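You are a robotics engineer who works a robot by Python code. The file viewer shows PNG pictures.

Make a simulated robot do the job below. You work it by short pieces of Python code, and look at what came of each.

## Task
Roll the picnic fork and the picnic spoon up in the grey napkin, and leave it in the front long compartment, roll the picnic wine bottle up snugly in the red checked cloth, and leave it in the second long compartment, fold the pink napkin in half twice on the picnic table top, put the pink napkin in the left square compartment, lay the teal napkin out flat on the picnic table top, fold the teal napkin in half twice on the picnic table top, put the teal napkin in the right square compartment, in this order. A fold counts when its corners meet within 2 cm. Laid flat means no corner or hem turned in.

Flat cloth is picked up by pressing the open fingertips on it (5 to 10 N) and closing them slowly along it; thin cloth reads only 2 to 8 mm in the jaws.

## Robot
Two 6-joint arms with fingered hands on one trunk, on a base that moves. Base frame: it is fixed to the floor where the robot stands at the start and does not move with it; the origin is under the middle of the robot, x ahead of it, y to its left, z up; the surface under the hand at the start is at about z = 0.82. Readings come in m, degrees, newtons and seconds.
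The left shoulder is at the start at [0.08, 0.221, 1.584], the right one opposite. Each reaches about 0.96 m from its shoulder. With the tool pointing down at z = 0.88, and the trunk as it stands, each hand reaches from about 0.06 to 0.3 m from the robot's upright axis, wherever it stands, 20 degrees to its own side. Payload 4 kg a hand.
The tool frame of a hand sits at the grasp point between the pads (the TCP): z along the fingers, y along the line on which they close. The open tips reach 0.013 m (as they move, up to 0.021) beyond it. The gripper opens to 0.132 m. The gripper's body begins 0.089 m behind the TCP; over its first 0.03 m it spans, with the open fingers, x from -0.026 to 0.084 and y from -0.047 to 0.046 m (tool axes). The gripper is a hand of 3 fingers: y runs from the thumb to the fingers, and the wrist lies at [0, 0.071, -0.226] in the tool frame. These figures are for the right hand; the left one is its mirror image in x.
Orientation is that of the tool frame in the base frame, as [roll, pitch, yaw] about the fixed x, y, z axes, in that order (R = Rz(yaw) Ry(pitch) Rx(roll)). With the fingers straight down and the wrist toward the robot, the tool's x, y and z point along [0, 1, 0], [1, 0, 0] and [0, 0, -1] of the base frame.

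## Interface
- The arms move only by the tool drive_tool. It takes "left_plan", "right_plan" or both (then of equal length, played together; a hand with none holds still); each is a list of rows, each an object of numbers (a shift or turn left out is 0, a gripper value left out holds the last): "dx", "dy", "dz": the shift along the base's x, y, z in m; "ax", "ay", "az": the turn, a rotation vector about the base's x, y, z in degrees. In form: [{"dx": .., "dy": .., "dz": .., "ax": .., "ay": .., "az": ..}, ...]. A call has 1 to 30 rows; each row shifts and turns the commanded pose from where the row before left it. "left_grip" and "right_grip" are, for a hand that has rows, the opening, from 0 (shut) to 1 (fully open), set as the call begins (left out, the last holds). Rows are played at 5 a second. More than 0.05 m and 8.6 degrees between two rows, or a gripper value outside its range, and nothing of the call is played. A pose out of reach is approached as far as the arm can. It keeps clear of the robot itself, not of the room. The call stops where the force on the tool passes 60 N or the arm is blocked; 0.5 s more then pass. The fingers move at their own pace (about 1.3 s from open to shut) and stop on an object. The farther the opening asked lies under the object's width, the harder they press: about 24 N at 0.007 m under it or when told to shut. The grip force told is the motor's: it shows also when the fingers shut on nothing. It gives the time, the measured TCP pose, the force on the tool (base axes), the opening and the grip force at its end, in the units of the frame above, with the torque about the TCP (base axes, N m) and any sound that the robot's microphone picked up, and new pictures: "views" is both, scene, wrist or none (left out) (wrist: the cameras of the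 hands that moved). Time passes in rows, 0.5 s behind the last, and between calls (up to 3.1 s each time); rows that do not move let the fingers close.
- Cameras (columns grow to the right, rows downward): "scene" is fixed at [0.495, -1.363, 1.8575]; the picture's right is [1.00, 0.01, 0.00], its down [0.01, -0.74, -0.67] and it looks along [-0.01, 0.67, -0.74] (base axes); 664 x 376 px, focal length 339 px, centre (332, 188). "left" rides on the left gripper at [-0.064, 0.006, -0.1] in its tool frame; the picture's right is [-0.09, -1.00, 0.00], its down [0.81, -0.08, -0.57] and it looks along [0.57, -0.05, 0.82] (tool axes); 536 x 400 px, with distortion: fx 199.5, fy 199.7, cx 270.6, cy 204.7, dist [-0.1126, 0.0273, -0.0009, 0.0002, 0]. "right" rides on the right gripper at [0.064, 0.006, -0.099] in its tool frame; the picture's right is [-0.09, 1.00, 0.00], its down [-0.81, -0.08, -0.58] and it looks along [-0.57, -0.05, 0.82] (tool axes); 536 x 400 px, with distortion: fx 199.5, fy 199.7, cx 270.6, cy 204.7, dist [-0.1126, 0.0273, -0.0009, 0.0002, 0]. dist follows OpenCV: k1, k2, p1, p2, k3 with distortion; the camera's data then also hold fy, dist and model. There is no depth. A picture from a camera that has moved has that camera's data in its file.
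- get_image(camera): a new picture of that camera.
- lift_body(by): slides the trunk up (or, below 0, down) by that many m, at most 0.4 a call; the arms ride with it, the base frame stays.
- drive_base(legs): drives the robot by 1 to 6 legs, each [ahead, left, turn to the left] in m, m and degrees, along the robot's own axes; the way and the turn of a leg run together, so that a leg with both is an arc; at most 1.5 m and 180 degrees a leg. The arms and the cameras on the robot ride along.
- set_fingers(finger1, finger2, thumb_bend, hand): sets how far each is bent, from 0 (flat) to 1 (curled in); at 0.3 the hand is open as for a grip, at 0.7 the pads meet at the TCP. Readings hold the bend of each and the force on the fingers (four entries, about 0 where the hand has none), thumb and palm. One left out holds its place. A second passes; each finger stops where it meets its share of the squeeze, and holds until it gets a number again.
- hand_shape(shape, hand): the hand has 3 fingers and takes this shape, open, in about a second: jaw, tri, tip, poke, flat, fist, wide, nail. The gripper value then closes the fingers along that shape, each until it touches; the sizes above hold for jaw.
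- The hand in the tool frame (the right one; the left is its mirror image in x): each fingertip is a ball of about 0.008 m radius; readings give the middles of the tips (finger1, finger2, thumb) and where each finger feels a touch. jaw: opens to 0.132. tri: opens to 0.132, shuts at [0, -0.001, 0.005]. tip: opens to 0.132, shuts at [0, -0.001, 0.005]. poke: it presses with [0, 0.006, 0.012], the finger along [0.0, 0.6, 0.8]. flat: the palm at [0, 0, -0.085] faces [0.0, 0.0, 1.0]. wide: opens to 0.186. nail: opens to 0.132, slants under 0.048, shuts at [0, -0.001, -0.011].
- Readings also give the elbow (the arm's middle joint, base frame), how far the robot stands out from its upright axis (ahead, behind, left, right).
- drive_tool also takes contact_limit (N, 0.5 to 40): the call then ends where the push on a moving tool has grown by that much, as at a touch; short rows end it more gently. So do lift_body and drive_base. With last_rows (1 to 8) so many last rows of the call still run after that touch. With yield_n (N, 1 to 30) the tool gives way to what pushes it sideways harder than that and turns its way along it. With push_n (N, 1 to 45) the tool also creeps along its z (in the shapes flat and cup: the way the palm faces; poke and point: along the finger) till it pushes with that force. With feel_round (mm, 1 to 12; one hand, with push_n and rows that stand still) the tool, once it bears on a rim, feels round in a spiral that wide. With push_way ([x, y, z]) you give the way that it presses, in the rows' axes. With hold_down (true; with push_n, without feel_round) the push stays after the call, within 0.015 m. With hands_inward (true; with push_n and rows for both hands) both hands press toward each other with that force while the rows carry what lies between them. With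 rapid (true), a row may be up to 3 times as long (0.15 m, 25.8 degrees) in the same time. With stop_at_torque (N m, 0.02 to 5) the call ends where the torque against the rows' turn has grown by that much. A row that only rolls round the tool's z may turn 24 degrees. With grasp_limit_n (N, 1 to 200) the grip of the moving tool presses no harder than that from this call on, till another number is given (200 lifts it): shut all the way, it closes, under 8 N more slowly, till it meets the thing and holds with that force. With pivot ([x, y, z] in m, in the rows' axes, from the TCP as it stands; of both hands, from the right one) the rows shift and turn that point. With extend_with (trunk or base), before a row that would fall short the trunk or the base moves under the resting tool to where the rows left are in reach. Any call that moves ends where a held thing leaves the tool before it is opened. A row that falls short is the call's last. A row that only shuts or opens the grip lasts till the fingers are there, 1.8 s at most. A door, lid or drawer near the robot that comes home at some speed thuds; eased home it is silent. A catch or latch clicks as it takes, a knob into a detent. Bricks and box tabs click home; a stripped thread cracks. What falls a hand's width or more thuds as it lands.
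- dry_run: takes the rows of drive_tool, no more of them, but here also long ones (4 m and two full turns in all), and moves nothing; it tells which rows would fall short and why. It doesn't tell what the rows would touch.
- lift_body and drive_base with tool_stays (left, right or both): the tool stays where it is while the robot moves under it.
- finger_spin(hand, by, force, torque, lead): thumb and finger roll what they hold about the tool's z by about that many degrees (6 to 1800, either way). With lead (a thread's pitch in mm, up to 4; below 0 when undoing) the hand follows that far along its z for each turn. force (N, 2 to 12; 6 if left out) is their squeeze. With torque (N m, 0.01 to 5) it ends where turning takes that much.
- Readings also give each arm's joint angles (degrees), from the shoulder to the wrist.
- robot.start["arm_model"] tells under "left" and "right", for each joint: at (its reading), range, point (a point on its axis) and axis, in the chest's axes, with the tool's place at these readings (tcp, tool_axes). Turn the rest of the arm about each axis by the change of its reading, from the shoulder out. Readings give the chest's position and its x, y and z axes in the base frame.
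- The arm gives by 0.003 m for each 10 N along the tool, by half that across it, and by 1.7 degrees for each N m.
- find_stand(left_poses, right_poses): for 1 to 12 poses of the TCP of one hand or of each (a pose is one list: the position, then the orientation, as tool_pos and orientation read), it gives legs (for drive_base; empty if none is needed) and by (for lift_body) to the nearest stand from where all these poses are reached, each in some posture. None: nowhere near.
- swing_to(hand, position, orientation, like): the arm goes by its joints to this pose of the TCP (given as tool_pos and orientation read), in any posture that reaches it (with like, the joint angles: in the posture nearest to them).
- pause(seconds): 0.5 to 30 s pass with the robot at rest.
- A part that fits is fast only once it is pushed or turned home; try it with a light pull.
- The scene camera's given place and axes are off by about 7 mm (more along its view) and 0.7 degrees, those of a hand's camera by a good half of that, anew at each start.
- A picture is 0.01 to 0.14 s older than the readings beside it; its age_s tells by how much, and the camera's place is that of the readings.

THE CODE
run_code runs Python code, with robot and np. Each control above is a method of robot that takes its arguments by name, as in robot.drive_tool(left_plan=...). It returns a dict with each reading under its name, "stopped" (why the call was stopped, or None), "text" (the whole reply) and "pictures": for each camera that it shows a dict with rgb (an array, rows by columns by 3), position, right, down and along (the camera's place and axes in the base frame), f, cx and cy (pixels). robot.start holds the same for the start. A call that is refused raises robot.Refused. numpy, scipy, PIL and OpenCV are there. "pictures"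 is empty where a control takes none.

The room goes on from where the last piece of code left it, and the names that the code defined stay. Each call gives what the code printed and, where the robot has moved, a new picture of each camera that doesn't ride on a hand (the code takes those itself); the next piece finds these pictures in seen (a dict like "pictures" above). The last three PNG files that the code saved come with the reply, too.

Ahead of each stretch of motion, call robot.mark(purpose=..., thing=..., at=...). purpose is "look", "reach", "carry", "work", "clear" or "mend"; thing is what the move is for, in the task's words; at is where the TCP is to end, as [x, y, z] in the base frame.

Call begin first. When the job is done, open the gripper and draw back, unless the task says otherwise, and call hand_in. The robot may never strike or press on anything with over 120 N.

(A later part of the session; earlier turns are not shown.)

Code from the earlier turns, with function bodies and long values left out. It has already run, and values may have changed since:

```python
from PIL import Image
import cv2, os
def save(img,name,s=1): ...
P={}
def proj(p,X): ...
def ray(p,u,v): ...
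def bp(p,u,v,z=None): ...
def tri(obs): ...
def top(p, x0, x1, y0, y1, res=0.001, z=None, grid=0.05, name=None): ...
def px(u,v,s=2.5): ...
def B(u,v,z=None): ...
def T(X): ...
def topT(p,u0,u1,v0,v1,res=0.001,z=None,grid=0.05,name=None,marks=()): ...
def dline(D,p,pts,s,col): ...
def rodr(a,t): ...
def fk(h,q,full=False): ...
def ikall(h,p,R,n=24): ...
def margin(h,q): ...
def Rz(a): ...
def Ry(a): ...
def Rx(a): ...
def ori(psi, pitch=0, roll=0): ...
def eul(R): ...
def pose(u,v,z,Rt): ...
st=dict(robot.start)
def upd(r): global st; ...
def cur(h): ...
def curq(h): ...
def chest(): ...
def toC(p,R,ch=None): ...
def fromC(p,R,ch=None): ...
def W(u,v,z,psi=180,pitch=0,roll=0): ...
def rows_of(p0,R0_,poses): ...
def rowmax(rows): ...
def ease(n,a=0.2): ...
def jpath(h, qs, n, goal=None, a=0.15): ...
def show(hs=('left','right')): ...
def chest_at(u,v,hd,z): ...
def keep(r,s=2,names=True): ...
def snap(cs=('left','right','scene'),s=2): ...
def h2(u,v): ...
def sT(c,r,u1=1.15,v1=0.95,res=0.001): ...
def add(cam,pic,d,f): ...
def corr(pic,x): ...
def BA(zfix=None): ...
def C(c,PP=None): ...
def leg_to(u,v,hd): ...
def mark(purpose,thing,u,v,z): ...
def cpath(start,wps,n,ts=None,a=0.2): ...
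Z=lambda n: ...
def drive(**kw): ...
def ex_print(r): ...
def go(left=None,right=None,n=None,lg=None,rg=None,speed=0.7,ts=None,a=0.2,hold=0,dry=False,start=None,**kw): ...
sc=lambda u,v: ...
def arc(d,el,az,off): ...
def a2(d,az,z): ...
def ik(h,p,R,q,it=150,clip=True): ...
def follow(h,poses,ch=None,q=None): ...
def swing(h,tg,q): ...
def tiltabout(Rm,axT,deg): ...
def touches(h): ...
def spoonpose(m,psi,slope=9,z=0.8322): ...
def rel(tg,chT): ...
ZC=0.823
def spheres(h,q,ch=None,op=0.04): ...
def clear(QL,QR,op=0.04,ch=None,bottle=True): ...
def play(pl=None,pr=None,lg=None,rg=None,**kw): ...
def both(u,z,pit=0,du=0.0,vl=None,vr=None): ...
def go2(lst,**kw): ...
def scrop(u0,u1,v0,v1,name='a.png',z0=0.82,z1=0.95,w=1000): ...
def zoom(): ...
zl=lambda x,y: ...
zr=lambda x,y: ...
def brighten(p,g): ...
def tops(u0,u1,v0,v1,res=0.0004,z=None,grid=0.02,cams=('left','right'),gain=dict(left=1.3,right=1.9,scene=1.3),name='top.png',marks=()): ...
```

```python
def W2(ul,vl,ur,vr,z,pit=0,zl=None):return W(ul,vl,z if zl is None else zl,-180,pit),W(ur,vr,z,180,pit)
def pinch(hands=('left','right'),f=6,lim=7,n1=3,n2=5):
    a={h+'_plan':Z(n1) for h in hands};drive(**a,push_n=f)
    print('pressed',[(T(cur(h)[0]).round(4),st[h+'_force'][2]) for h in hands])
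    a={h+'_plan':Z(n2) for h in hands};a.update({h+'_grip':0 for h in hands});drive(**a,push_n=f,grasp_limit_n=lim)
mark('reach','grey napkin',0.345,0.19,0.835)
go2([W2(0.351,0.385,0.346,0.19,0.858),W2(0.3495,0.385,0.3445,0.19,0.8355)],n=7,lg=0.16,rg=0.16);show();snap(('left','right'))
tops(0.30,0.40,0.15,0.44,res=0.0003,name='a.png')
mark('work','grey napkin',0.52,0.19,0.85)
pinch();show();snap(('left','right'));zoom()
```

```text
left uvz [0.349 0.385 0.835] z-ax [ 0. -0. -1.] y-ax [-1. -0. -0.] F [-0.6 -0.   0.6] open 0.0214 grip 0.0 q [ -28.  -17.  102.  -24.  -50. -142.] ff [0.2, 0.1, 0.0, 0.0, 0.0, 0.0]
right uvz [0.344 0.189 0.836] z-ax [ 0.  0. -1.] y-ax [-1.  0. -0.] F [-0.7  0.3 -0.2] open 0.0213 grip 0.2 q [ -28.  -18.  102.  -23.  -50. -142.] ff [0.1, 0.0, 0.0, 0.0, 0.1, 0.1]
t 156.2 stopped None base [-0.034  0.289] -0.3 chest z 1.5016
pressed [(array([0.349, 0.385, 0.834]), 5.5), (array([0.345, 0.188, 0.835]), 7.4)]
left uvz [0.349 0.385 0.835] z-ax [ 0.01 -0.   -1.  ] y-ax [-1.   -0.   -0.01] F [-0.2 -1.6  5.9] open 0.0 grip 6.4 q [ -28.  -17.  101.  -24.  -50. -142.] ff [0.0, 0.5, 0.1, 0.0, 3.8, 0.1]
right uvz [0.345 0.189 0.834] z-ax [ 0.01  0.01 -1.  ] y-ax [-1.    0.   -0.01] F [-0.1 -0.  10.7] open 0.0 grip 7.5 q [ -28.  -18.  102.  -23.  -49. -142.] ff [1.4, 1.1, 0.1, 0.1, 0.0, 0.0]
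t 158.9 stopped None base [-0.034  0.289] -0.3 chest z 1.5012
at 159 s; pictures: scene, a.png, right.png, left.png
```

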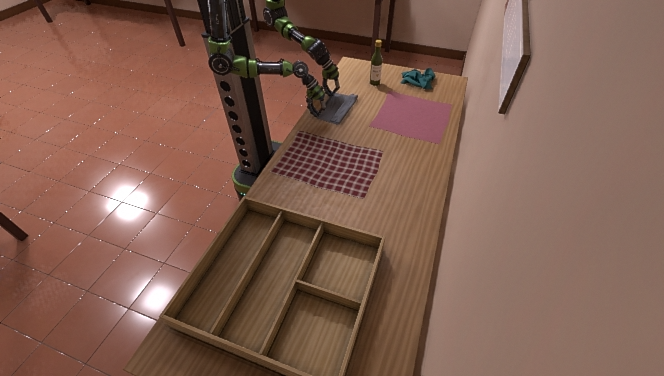

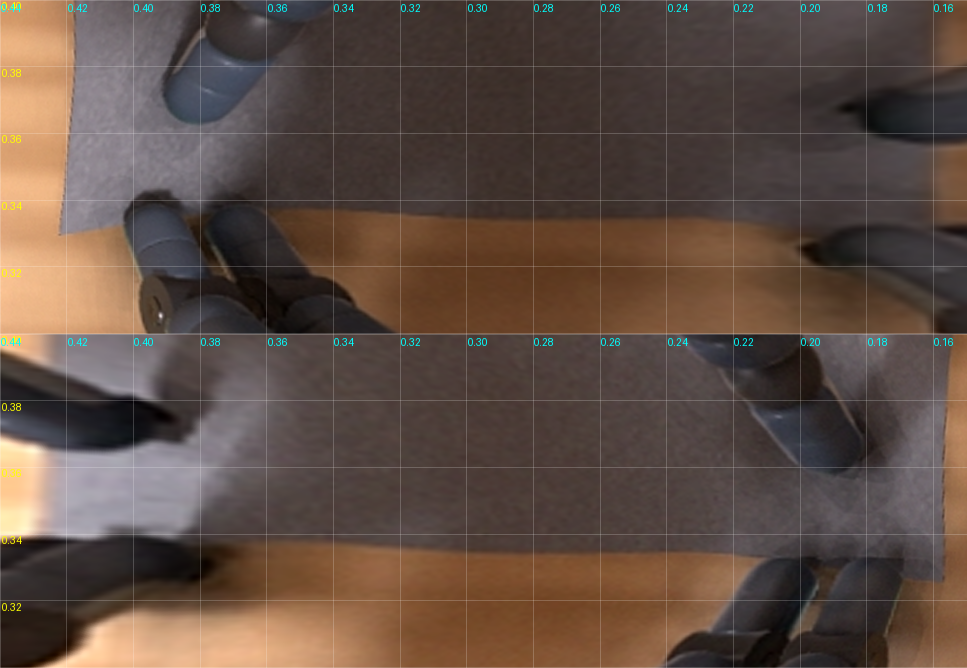

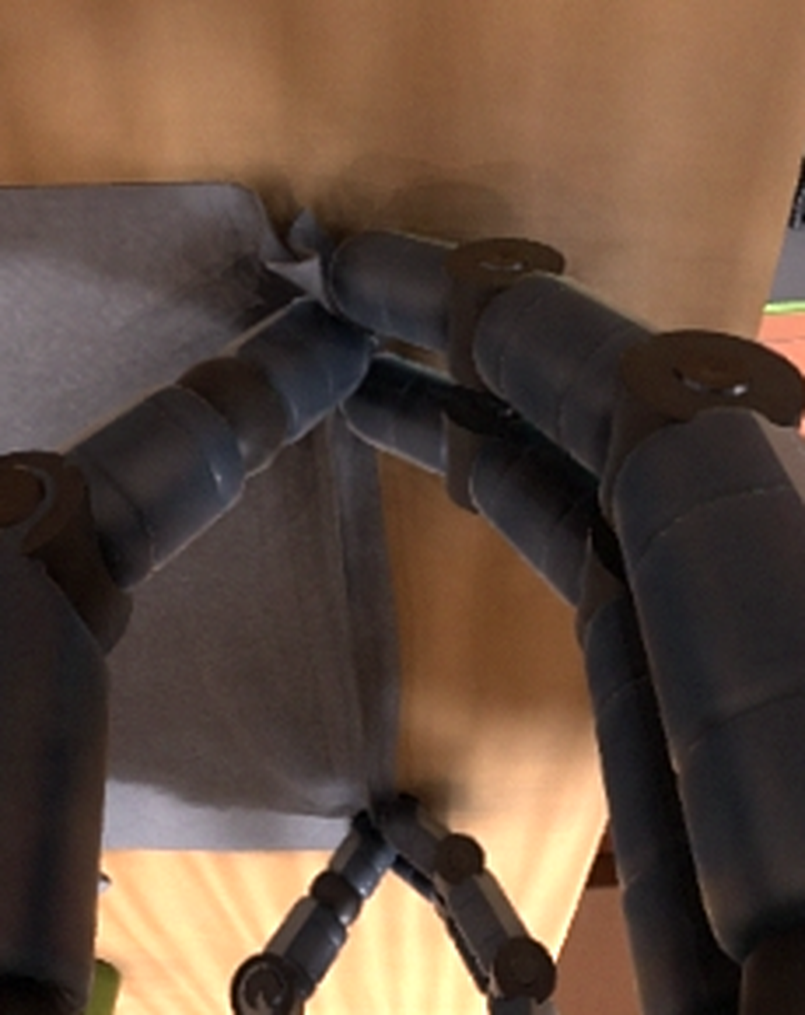

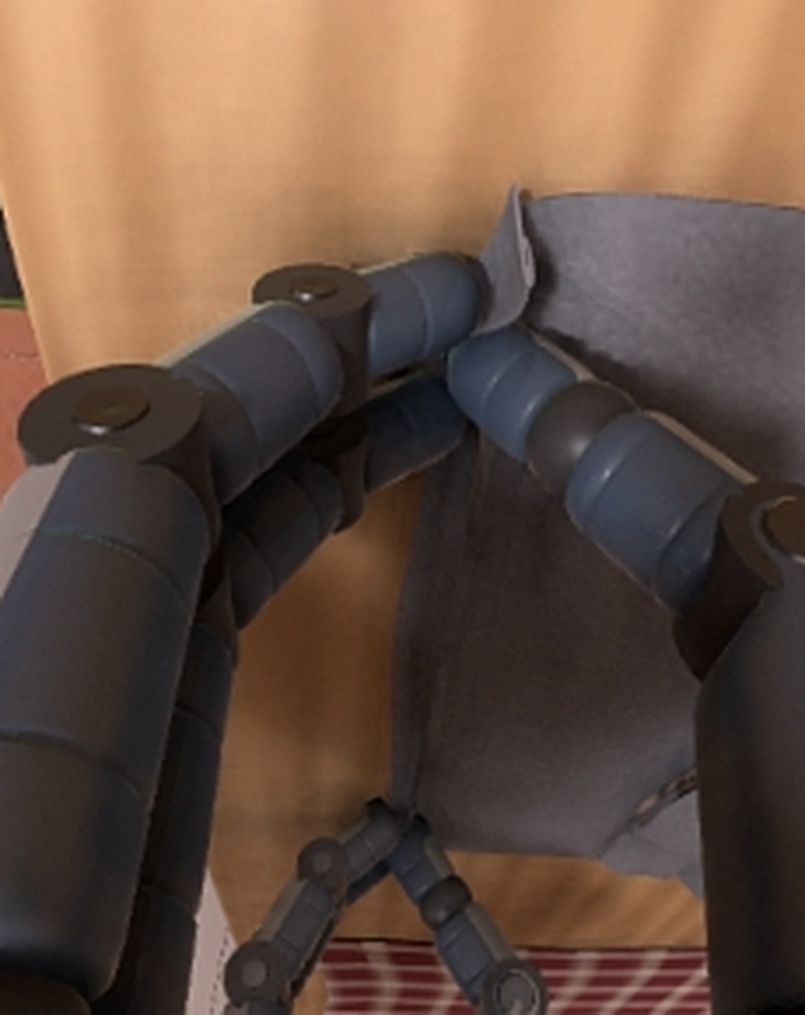

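```python
path=[W2(0.356,0.384,0.351,0.191,0.86,-3),W2(0.385,0.383,0.378,0.192,0.888,-10),W2(0.44,0.383,0.43,0.192,0.902,-20)]
go2(path,n=12,lg=0,rg=0,grasp_limit_n=14);show();snap();zoom();scrop(0.28,0.62,0.12,0.45)
_=go2([W2(0.49,0.383,0.48,0.192,0.885,-32),W2(0.52,0.383,0.508,0.192,0.856,-40)],dry=True)
```

```text
left uvz [0.439 0.384 0.898] z-ax [-0.35  0.   -0.94] y-ax [-0.94 -0.    0.35] F [-0.1 -0.3 -0.4] open 0.0 grip 14.1 q [ -17.    6.   91.   -6.  -78. -162.] ff [0.0, 0.0, 0.0, 0.1, 0.0, 0.1]
right uvz [0.432 0.193 0.897] z-ax [-0.35 -0.   -0.94] y-ax [-0.94 -0.    0.35] F [ 0.1  0.3 -0.7] open 0.0 grip 14.2 q [ -18.    5.   92.   -6.  -78. -162.] ff [0.1, 0.1, 0.0, 0.0, 0.1, 0.0]
t 163.1 stopped None base [-0.034  0.289] -0.3 chest z 1.5022
left n 4 ik err 0.0 margin 4.7 maxdq 27.7 end [ -12.   42.   25.    0.  -67. -167.]
right n 4 ik err 0.0 margin 4.8 maxdq 21.1 end [ -13.   36.   35.   -0.  -71. -167.]
every row is in reach
at 164 s; pictures: scene, right.png, left.png, a.png
```

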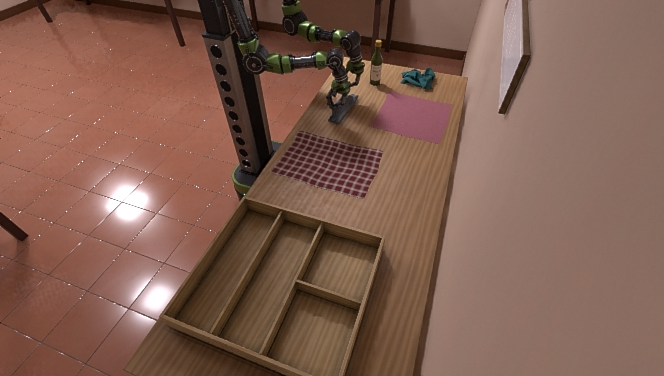

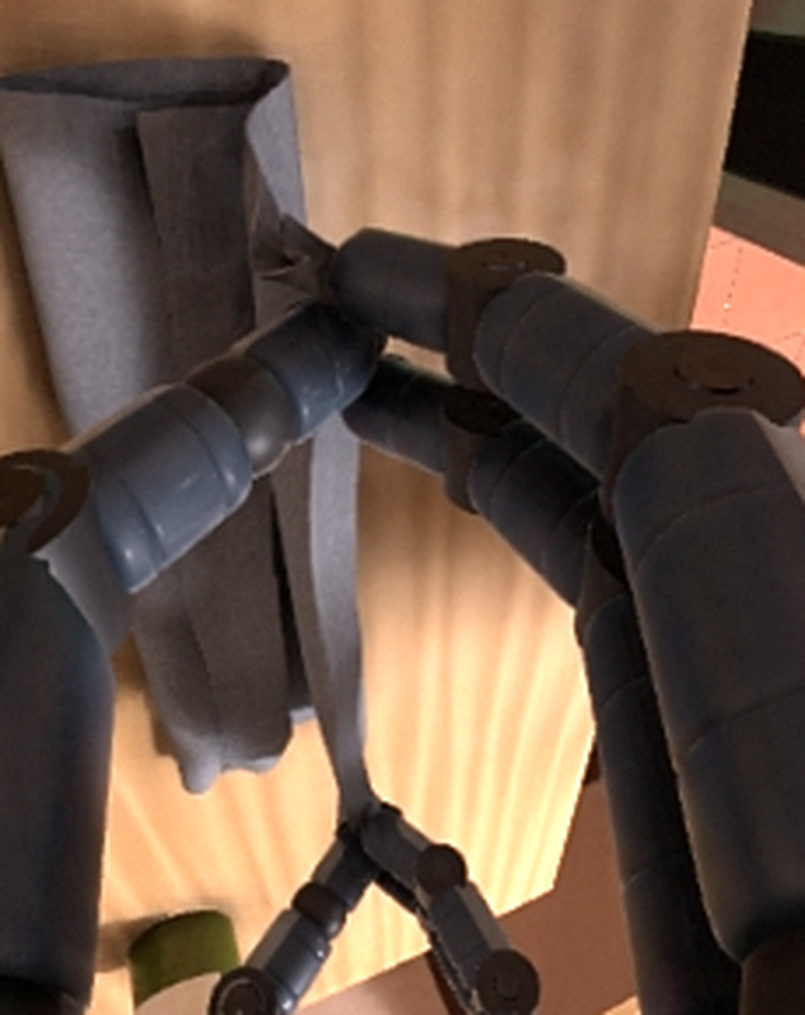

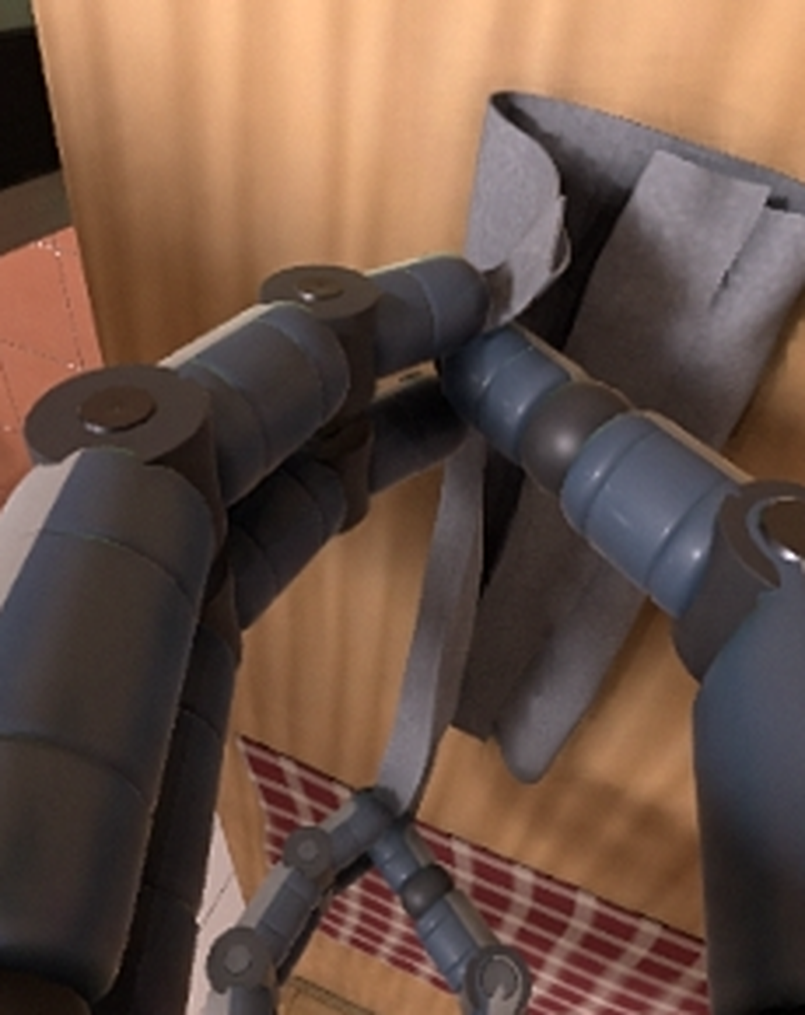

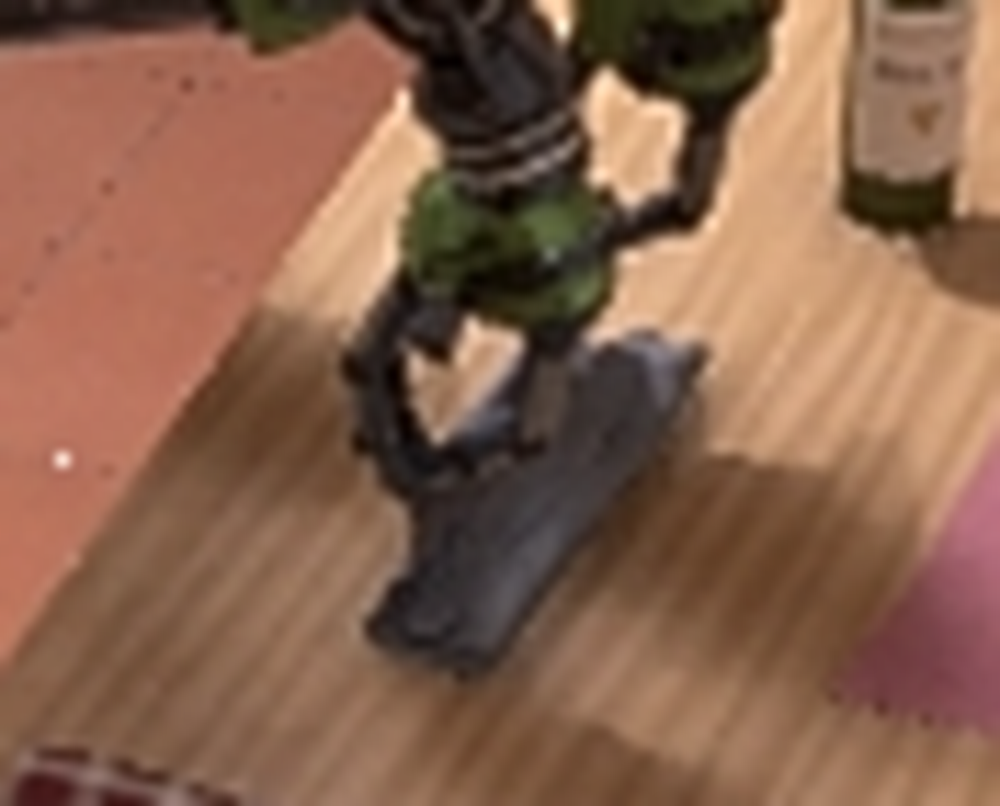

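```python
for n,h,uv,z in[('R far','right',(0,90),0.83),('R near fold','right',(288,66),0.827),('R hem apex','right',(250,105),0.829),('L near fold','left',(495,95),0.827),('L hem apex','left',(655,152),0.843),('L far (from right)','right',(185,790),0.838)]:
    print(n,T(bp(C(h),*(zl if h=='left' else zr)(*uv),z)))
```

```text
R far [0.478 0.15  0.83 ]
R near fold [0.416 0.156 0.827]
R hem apex [0.427 0.163 0.829]
L near fold [0.419 0.415 0.827]
L hem apex [0.459 0.413 0.843]
L far (from right) [0.502 0.411 0.838]
at 164 s; pictures: none, as the robot has not moved
```

```python
mark('work','grey napkin',0.492,0.192,0.848)
go2([W2(0.488,0.381,0.468,0.193,0.883,-29,zl=0.885),W2(0.52,0.380,0.493,0.194,0.849,-35,zl=0.85)],n=10);show();snap(('left','right'));zoom()
```

```text
left uvz [0.522 0.379 0.85 ] z-ax [-0.58  0.   -0.82] y-ax [-0.82 -0.    0.58] F [-0.8  0.5  0. ] open 0.0 grip 14.0 q [ -13.   34.   38.   -2.  -68. -166.] ff [0.0, 0.1, 0.0, 0.0, 0.0, 0.0]
right uvz [0.49  0.193 0.851] z-ax [-0.57  0.   -0.82] y-ax [-0.82  0.    0.57] F [ 0.2 -0.5 -0.4] open 0.0 grip 13.4 q [ -14.   26.   52.   -2.  -74. -166.] ff [0.0, 0.0, 0.0, 0.1, 0.0, 0.1]
t 166.6 stopped None base [-0.034  0.289] -0.3 chest z 1.5027
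at 167 s; pictures: scene, right.png, left.png
```

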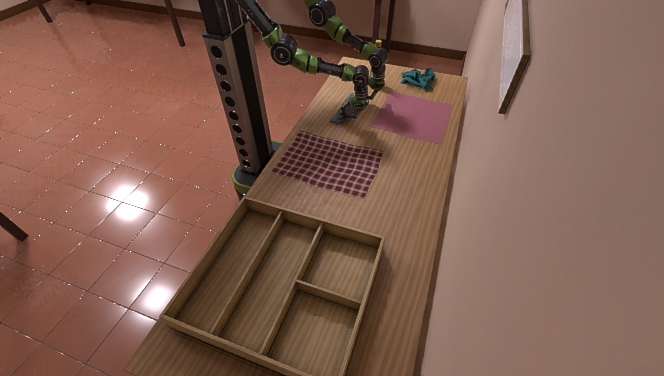

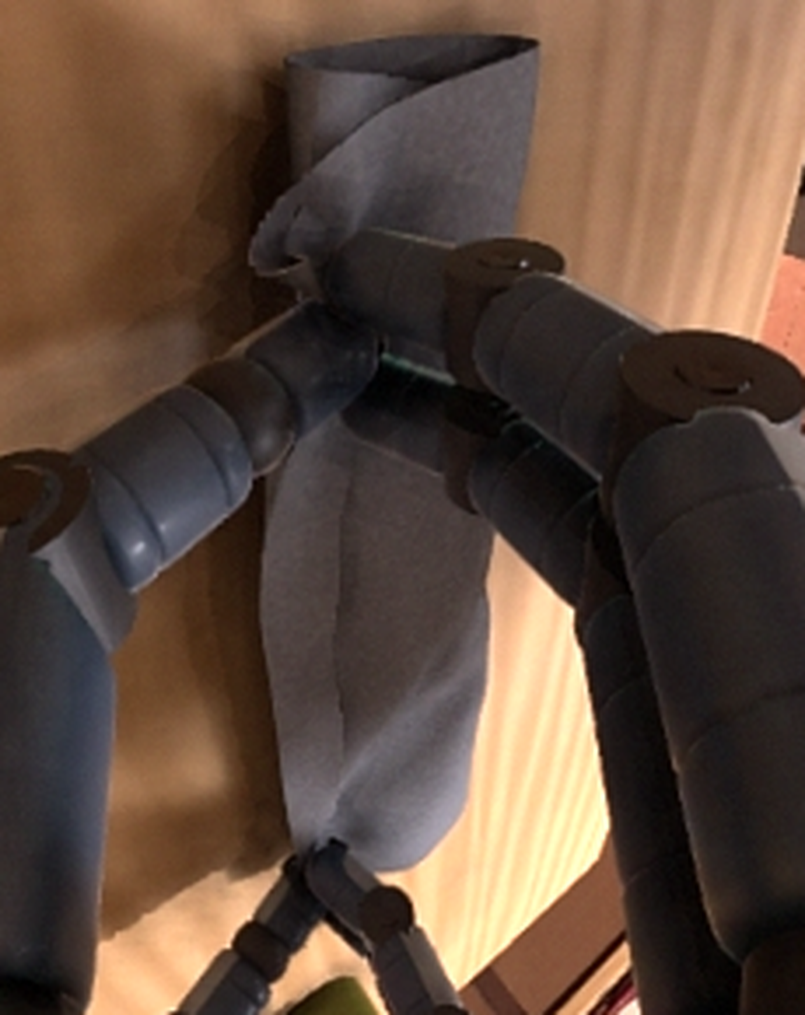

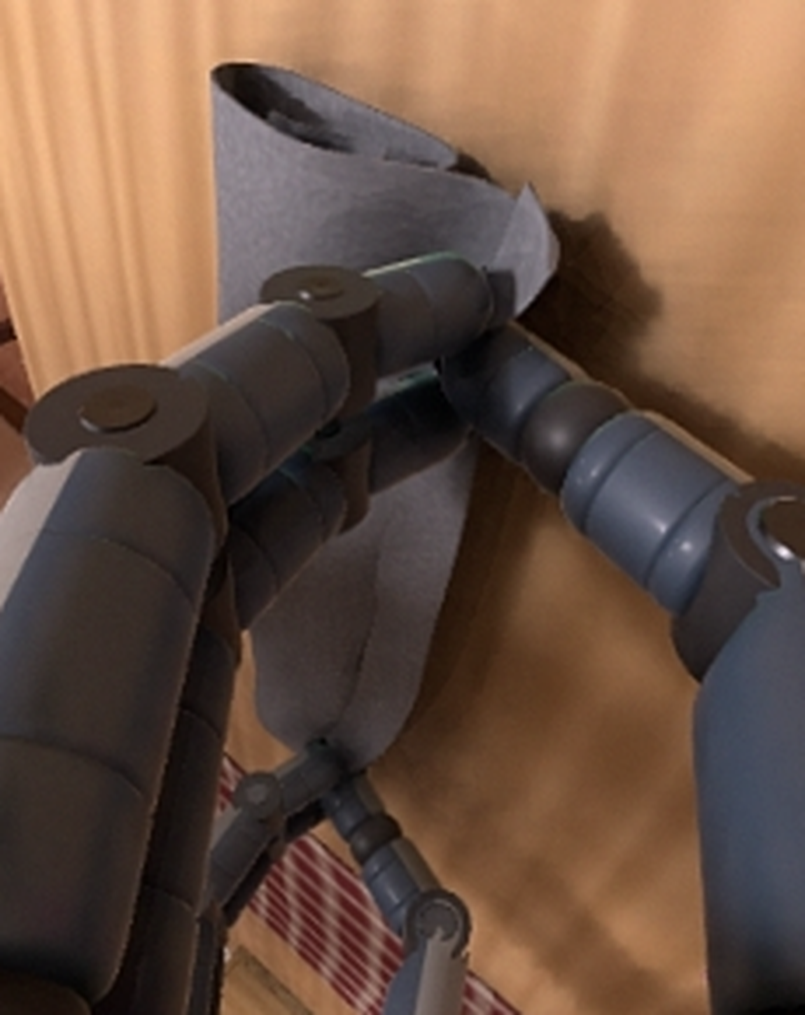

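```python
mark('work','grey napkin',0.445,0.193,0.918)
go2([W2(0.497,0.381,0.473,0.193,0.89,-25,zl=0.9),W2(0.470,0.380,0.447,0.194,0.917,-8,zl=0.936)],n=10);show();snap();zoom();scrop(0.28,0.62,0.12,0.45)
```

```text
left uvz [0.468 0.38  0.935] z-ax [-0.14 -0.   -0.99] y-ax [-0.99 -0.    0.14] F [ 0.9 -1.   1.7] open 0.0 grip 14.2 q [ -18.    3.  100.  -10.  -72. -161.] ff [0.1, 0.0, 0.0, 0.1, 0.0, 0.1]
right uvz [0.448 0.194 0.916] z-ax [-0.14 -0.   -0.99] y-ax [-0.99  0.    0.14] F [-0.9  0.7 -0.1] open 0.0 grip 14.4 q [ -20.    0.  100.  -11.  -70. -160.] ff [0.0, 0.0, 0.0, 0.0, 0.0, 0.0]
t 169.0 stopped None base [-0.034  0.289] -0.3 chest z 1.502
at 169 s; pictures: scene, right.png, left.png, a.png
```

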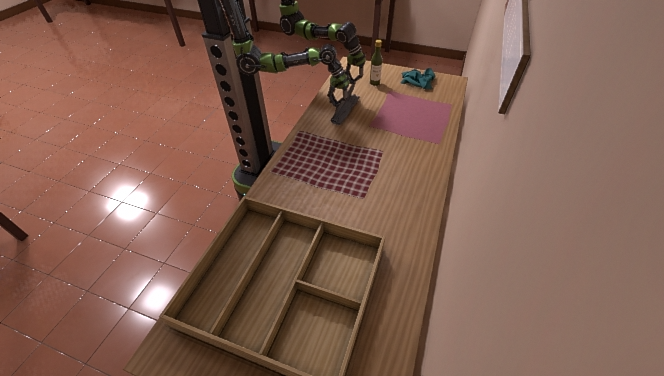

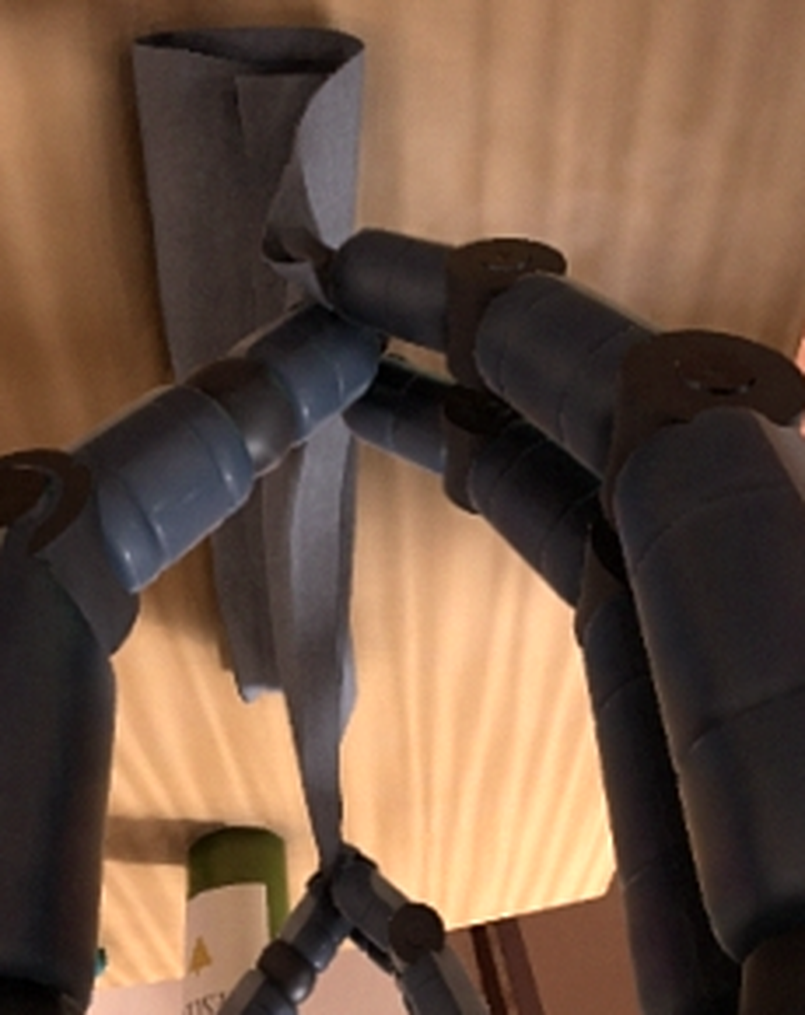

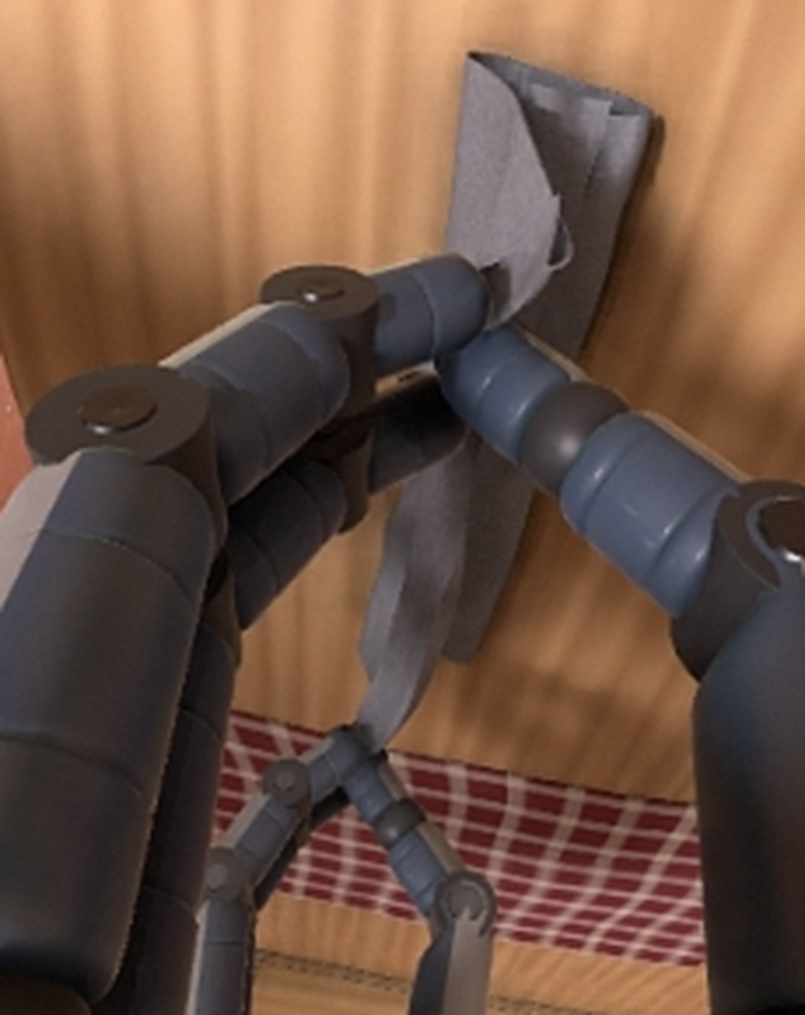

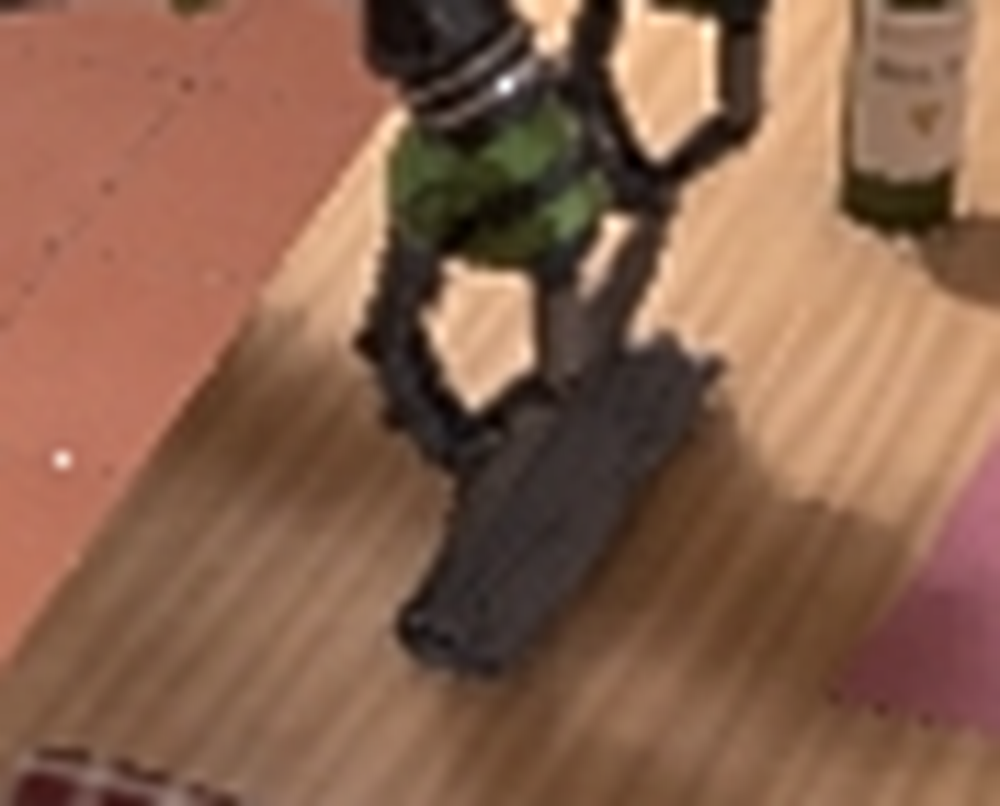

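```python
for n,h,uv,z in[('R far','right',(135,42),0.83),('R near fold','right',(362,45),0.83),('R hem end','right',(237,78),0.835),('L near fold','left',(470,53),0.83),('L far','left',(652,112),0.83),('L hem end','left',(610,100),0.843)]:
    print(n,T(bp(C(h),*(zl if h=='left' else zr)(*uv),z)))
for n,o in dict(Rfar=[(C('right'),*zr(135,42)),(C('left'),*zl(470,660))],Lfar=[(C('left'),*zl(652,112)),(C('right'),*zr(243,698))],Lnear=[(C('left'),*zl(470,53)),(C('right'),*zr(357,705))],Rnear=[(C('right'),*zr(362,45)),(C('left'),*zl(362,650))]).items():
    X,e=tri(o);print(n,T(X),np.round(e,4))
print(st['left_force'],st['right_force'])
```

```text
R far [0.486 0.149 0.83 ]
R near fold [0.431 0.157 0.83 ]
R hem end [0.463 0.16  0.835]
L near fold [0.456 0.414 0.83 ]
L far [0.507 0.406 0.83 ]
L hem end [0.494 0.409 0.843]
Rfar [0.485 0.149 0.83 ] [0.002 0.002]
Lfar [0.507 0.407 0.837] [0.001 0.001]
Lnear [0.458 0.416 0.844] [0.001 0.001]
Rnear [0.432 0.155 0.839] [0.001 0.001]
[0.5, -1.2, 1.7] [-0.6, 0.9, -0.1]
at 169 s; pictures: none, as the robot has not moved
```

```python
go2([W2(0.476,0.380,0.455,0.194,0.938,-8,zl=0.951)],n=6);show();snap();zoom();scrop(0.28,0.62,0.12,0.45)
```

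```text
left uvz [0.478 0.382 0.952] z-ax [-0.14 -0.01 -0.99] y-ax [-0.99  0.01  0.14] F [-0.1  0.9 -0.3] open 0.0 grip 13.8 q [ -18.    5.  100.   -9.  -75. -162.] ff [0.0, 0.1, 0.0, 0.0, 0.0, 0.1]
right uvz [0.454 0.193 0.939] z-ax [-0.14 -0.   -0.99] y-ax [-0.99  0.    0.14] F [ 0.3 -0.2  0.1] open 0.0 grip 14.4 q [ -19.    2.  102.  -10.  -73. -161.] ff [0.0, 0.0, 0.0, 0.0, 0.0, 0.0]
t 170.8 stopped None base [-0.034  0.289] -0.3 chest z 1.5007
at 171 s; pictures: scene, right.png, left.png, a.png
```

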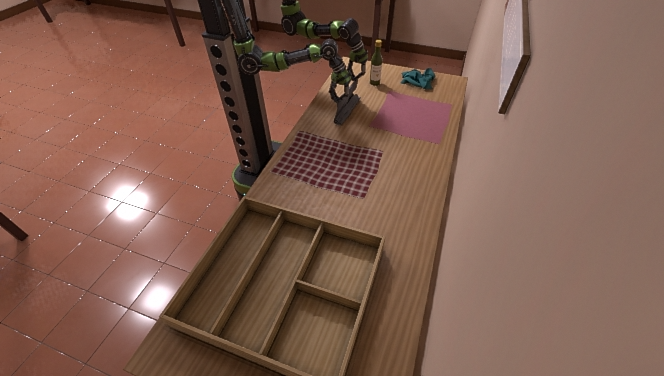

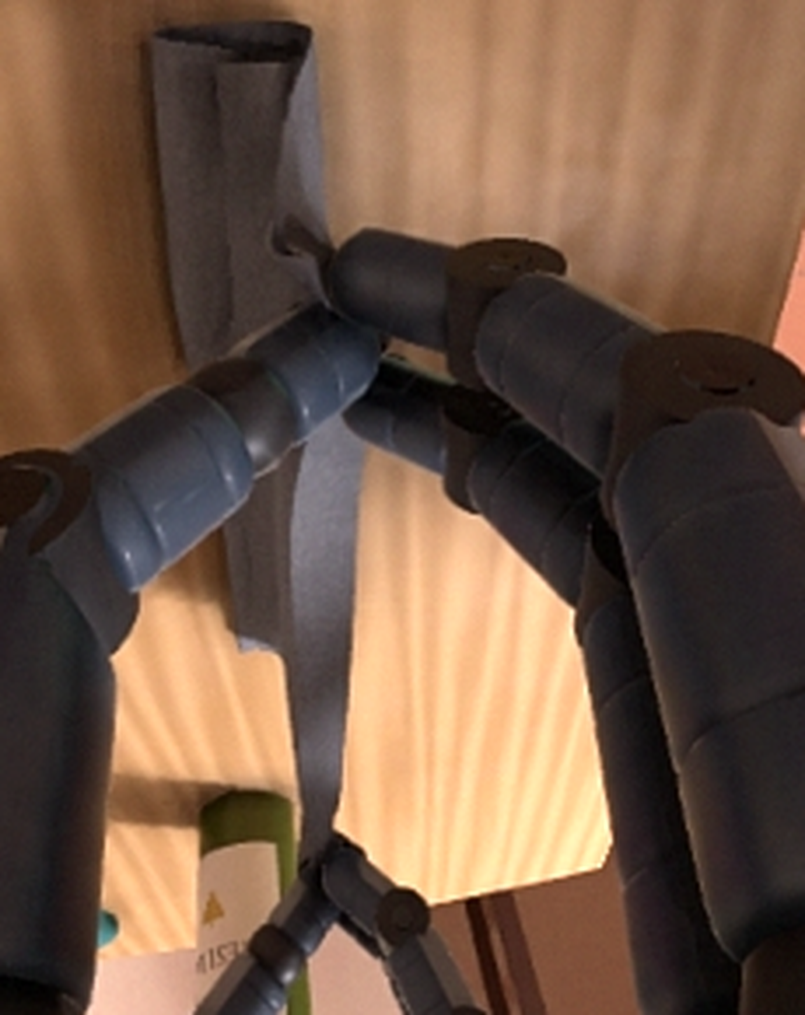

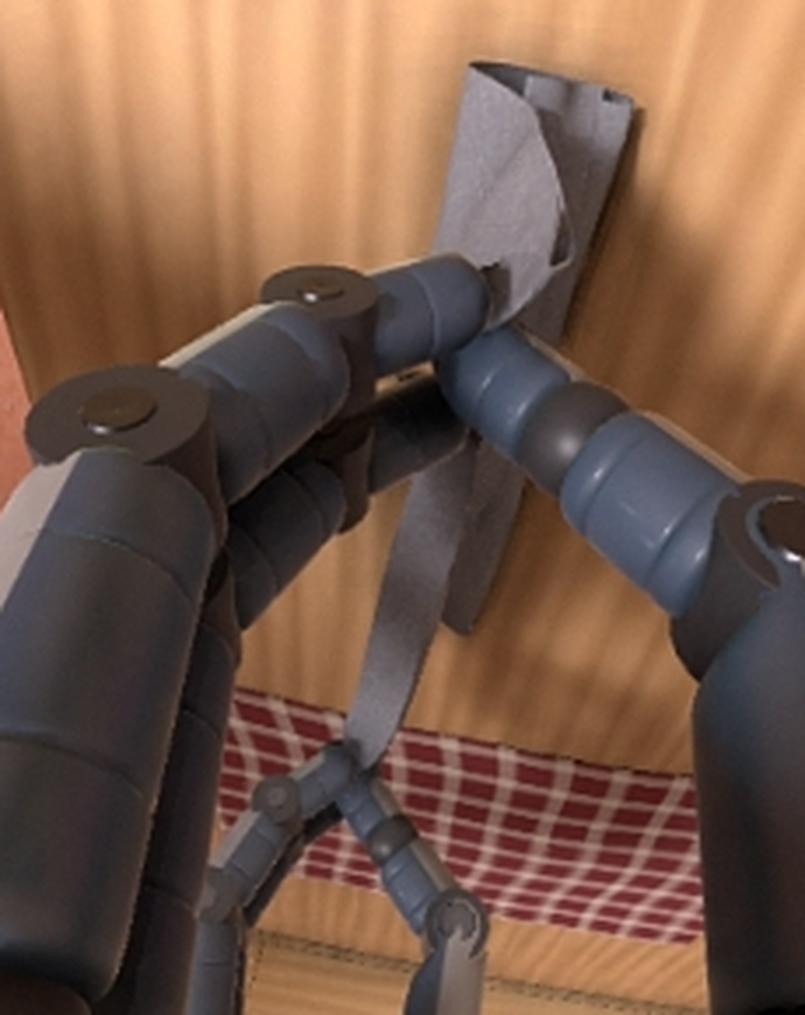

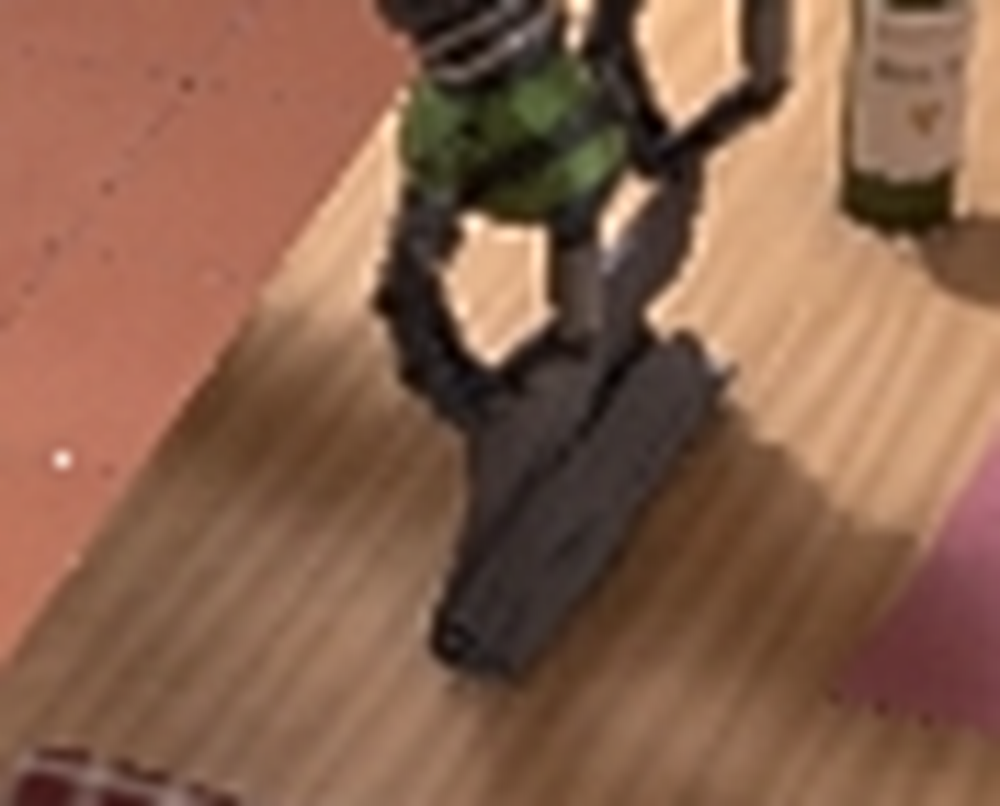

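```python
for n,h,uv,z in[('R far','right',(153,35),0.83),('R near fold','right',(312,30),0.835),('R hem end','right',(218,63),0.84),('R lead','right',(297,62),0.84),('L near fold','left',(472,65),0.838),('L far','left',(634,103),0.83),('L hem end','left',(605,90),0.843),('L lead','left',(528,78),0.848)]:
    print(n,T(bp(C(h),*(zl if h=='left' else zr)(*uv),z)))
save(np.clip(P['right']['rgb'][85:135,205:275]*2.6,0,255).astype(np.uint8),'right.png',12)
save(np.clip(P['left']['rgb'][95:145,260:330]*1.7,0,255).astype(np.uint8),'left.png',12)
```

```text
R far [0.49  0.149 0.83 ]
R near fold [0.448 0.153 0.835]
R hem end [0.474 0.157 0.84 ]
R lead [0.453 0.16  0.84 ]
L near fold [0.465 0.413 0.838]
L far [0.512 0.407 0.83 ]
L hem end [0.502 0.411 0.843]
L lead [0.481 0.413 0.848]
at 171 s; pictures: right.png, left.png
```

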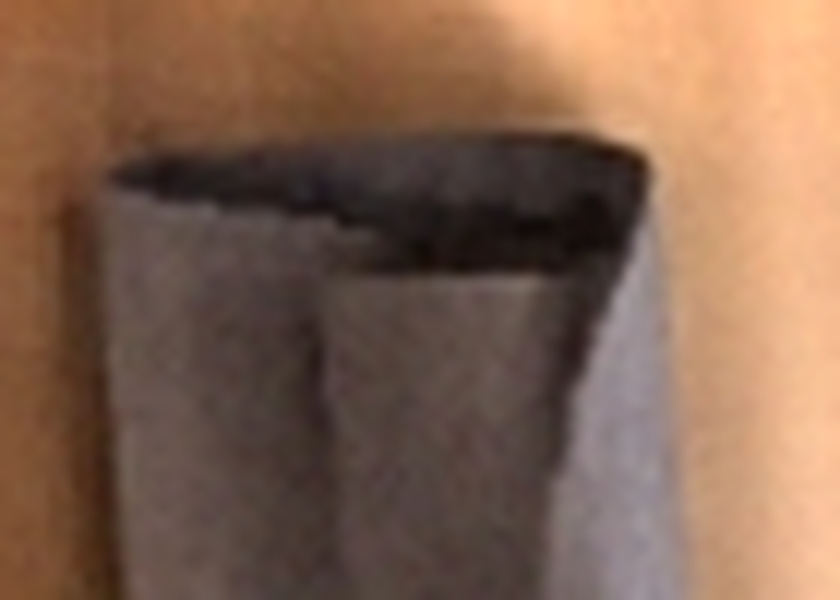

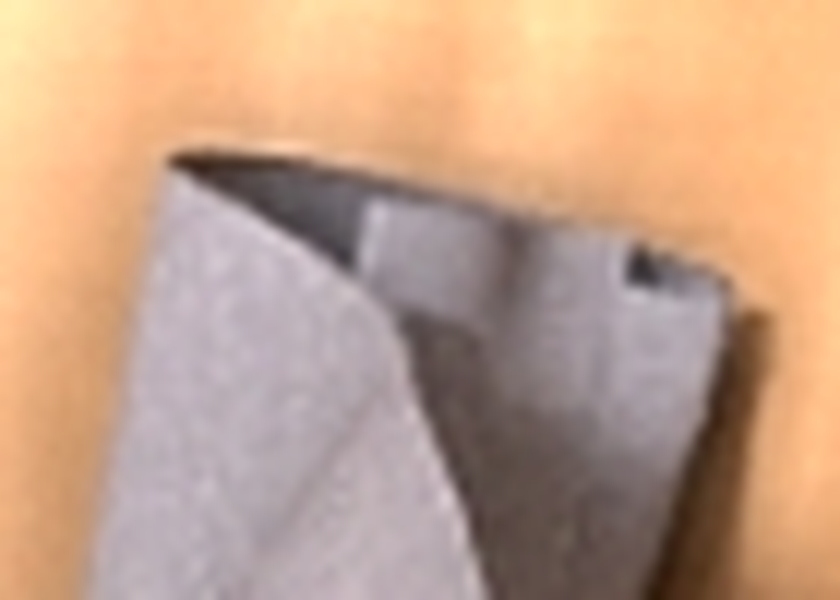

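```python
mark('work','grey napkin',0.524,0.194,0.842)
go2([W2(0.518,0.380,0.492,0.194,0.922,-16,zl=0.932),W2(0.550,0.379,0.519,0.195,0.884,-20,zl=0.889),W2(0.556,0.379,0.524,0.195,0.843,-20,zl=0.843)],n=14);show();snap(('left','right'));zoom()
```

```text
left uvz [0.558 0.378 0.842] z-ax [-0.34  0.01 -0.94] y-ax [-0.94 -0.    0.34] F [-0.6  0.3  0.3] open 0.0 grip 14.1 q [ -14.   27.   51.   -6.  -59. -163.] ff [0.0, 0.0, 0.0, 0.0, 0.0, 0.1]
right uvz [0.524 0.197 0.842] z-ax [-0.34 -0.   -0.94] y-ax [-0.94 -0.01  0.34] F [-0.5  0.  -0.7] open 0.0 grip 14.0 q [ -15.   21.   61.   -6.  -62. -164.] ff [0.0, 0.1, 0.0, 0.0, 0.0, 0.0]
t 174.1 stopped None base [-0.034  0.289] -0.3 chest z 1.5013
at 175 s; pictures: scene, right.png, left.png
```

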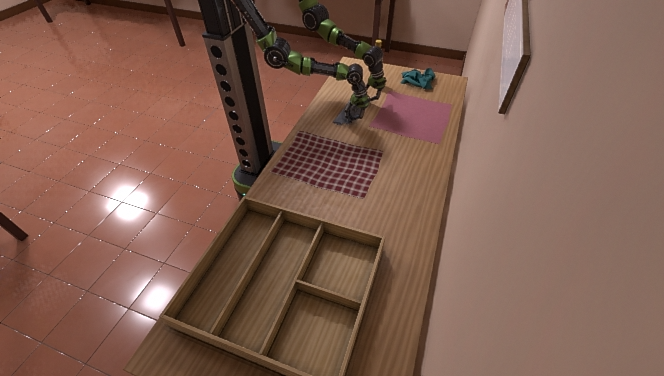

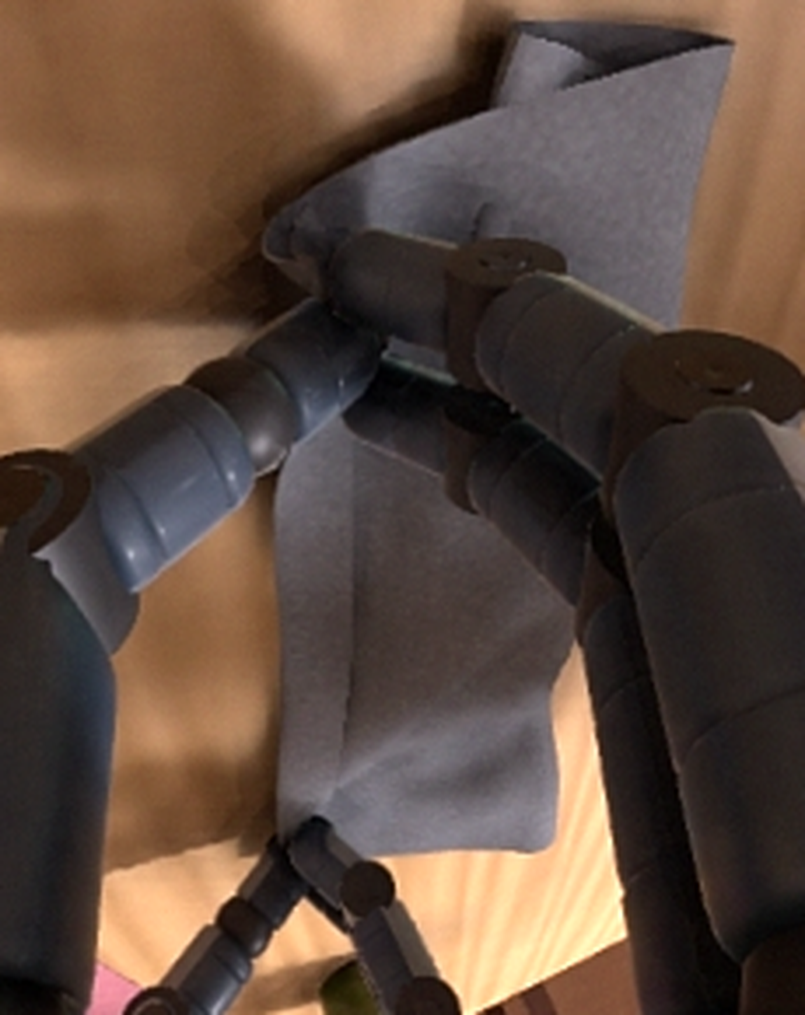

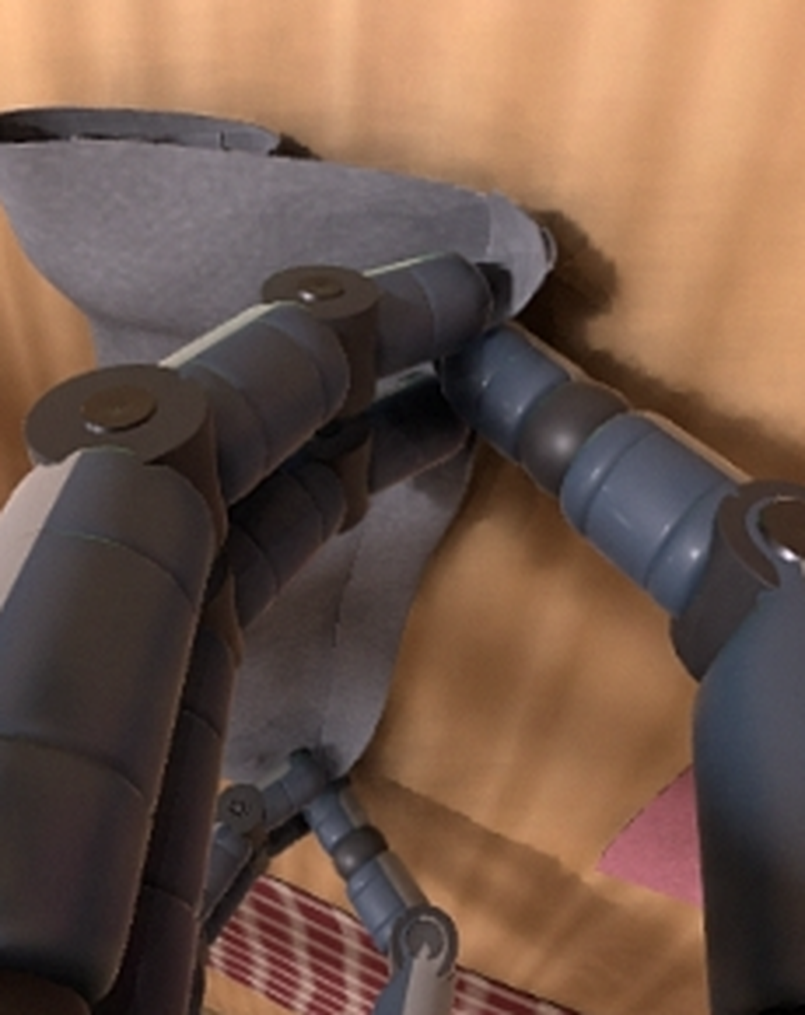

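```python
mark('clear','grey napkin',0.54,0.2,0.89)
go2([W2(0.559,0.379,0.526,0.196,0.841,-17),W2(0.575,0.379,0.543,0.196,0.838,-10),W2(0.592,0.379,0.562,0.196,0.838,-3),W2(0.575,0.40,0.55,0.205,0.89,0)],n=15,ts=[0,0.15,0.38,0.62,1],lg=0.1,rg=0.1,a=0.1);show();snap();
tops(0.40,0.62,0.12,0.45,res=0.00033,z=0.83)
```

```text
left uvz [0.572 0.401 0.89 ] z-ax [ 0.  0. -1.] y-ax [-1.  0. -0.] F [-0.5  0.8  0.5] open 0.0151 grip 0.0 q [ -13.   13.   79.  -11.  -53. -163.] ff [0.0, 0.0, 0.0, 0.0, 0.1, 0.0]
right uvz [0.549 0.204 0.89 ] z-ax [-0.01  0.01 -1.  ] y-ax [-1.    0.    0.01] F [-0.3 -0.2  0. ] open 0.0132 grip 0.0 q [ -18.   11.   81.  -13.  -54. -158.] ff [0.1, 0.0, 0.0, 0.0, 0.0, 0.0]
t 178.1 stopped None base [-0.034  0.289] -0.3 chest z 1.502
at 178 s; pictures: scene, left.png, right.png, top.png
```

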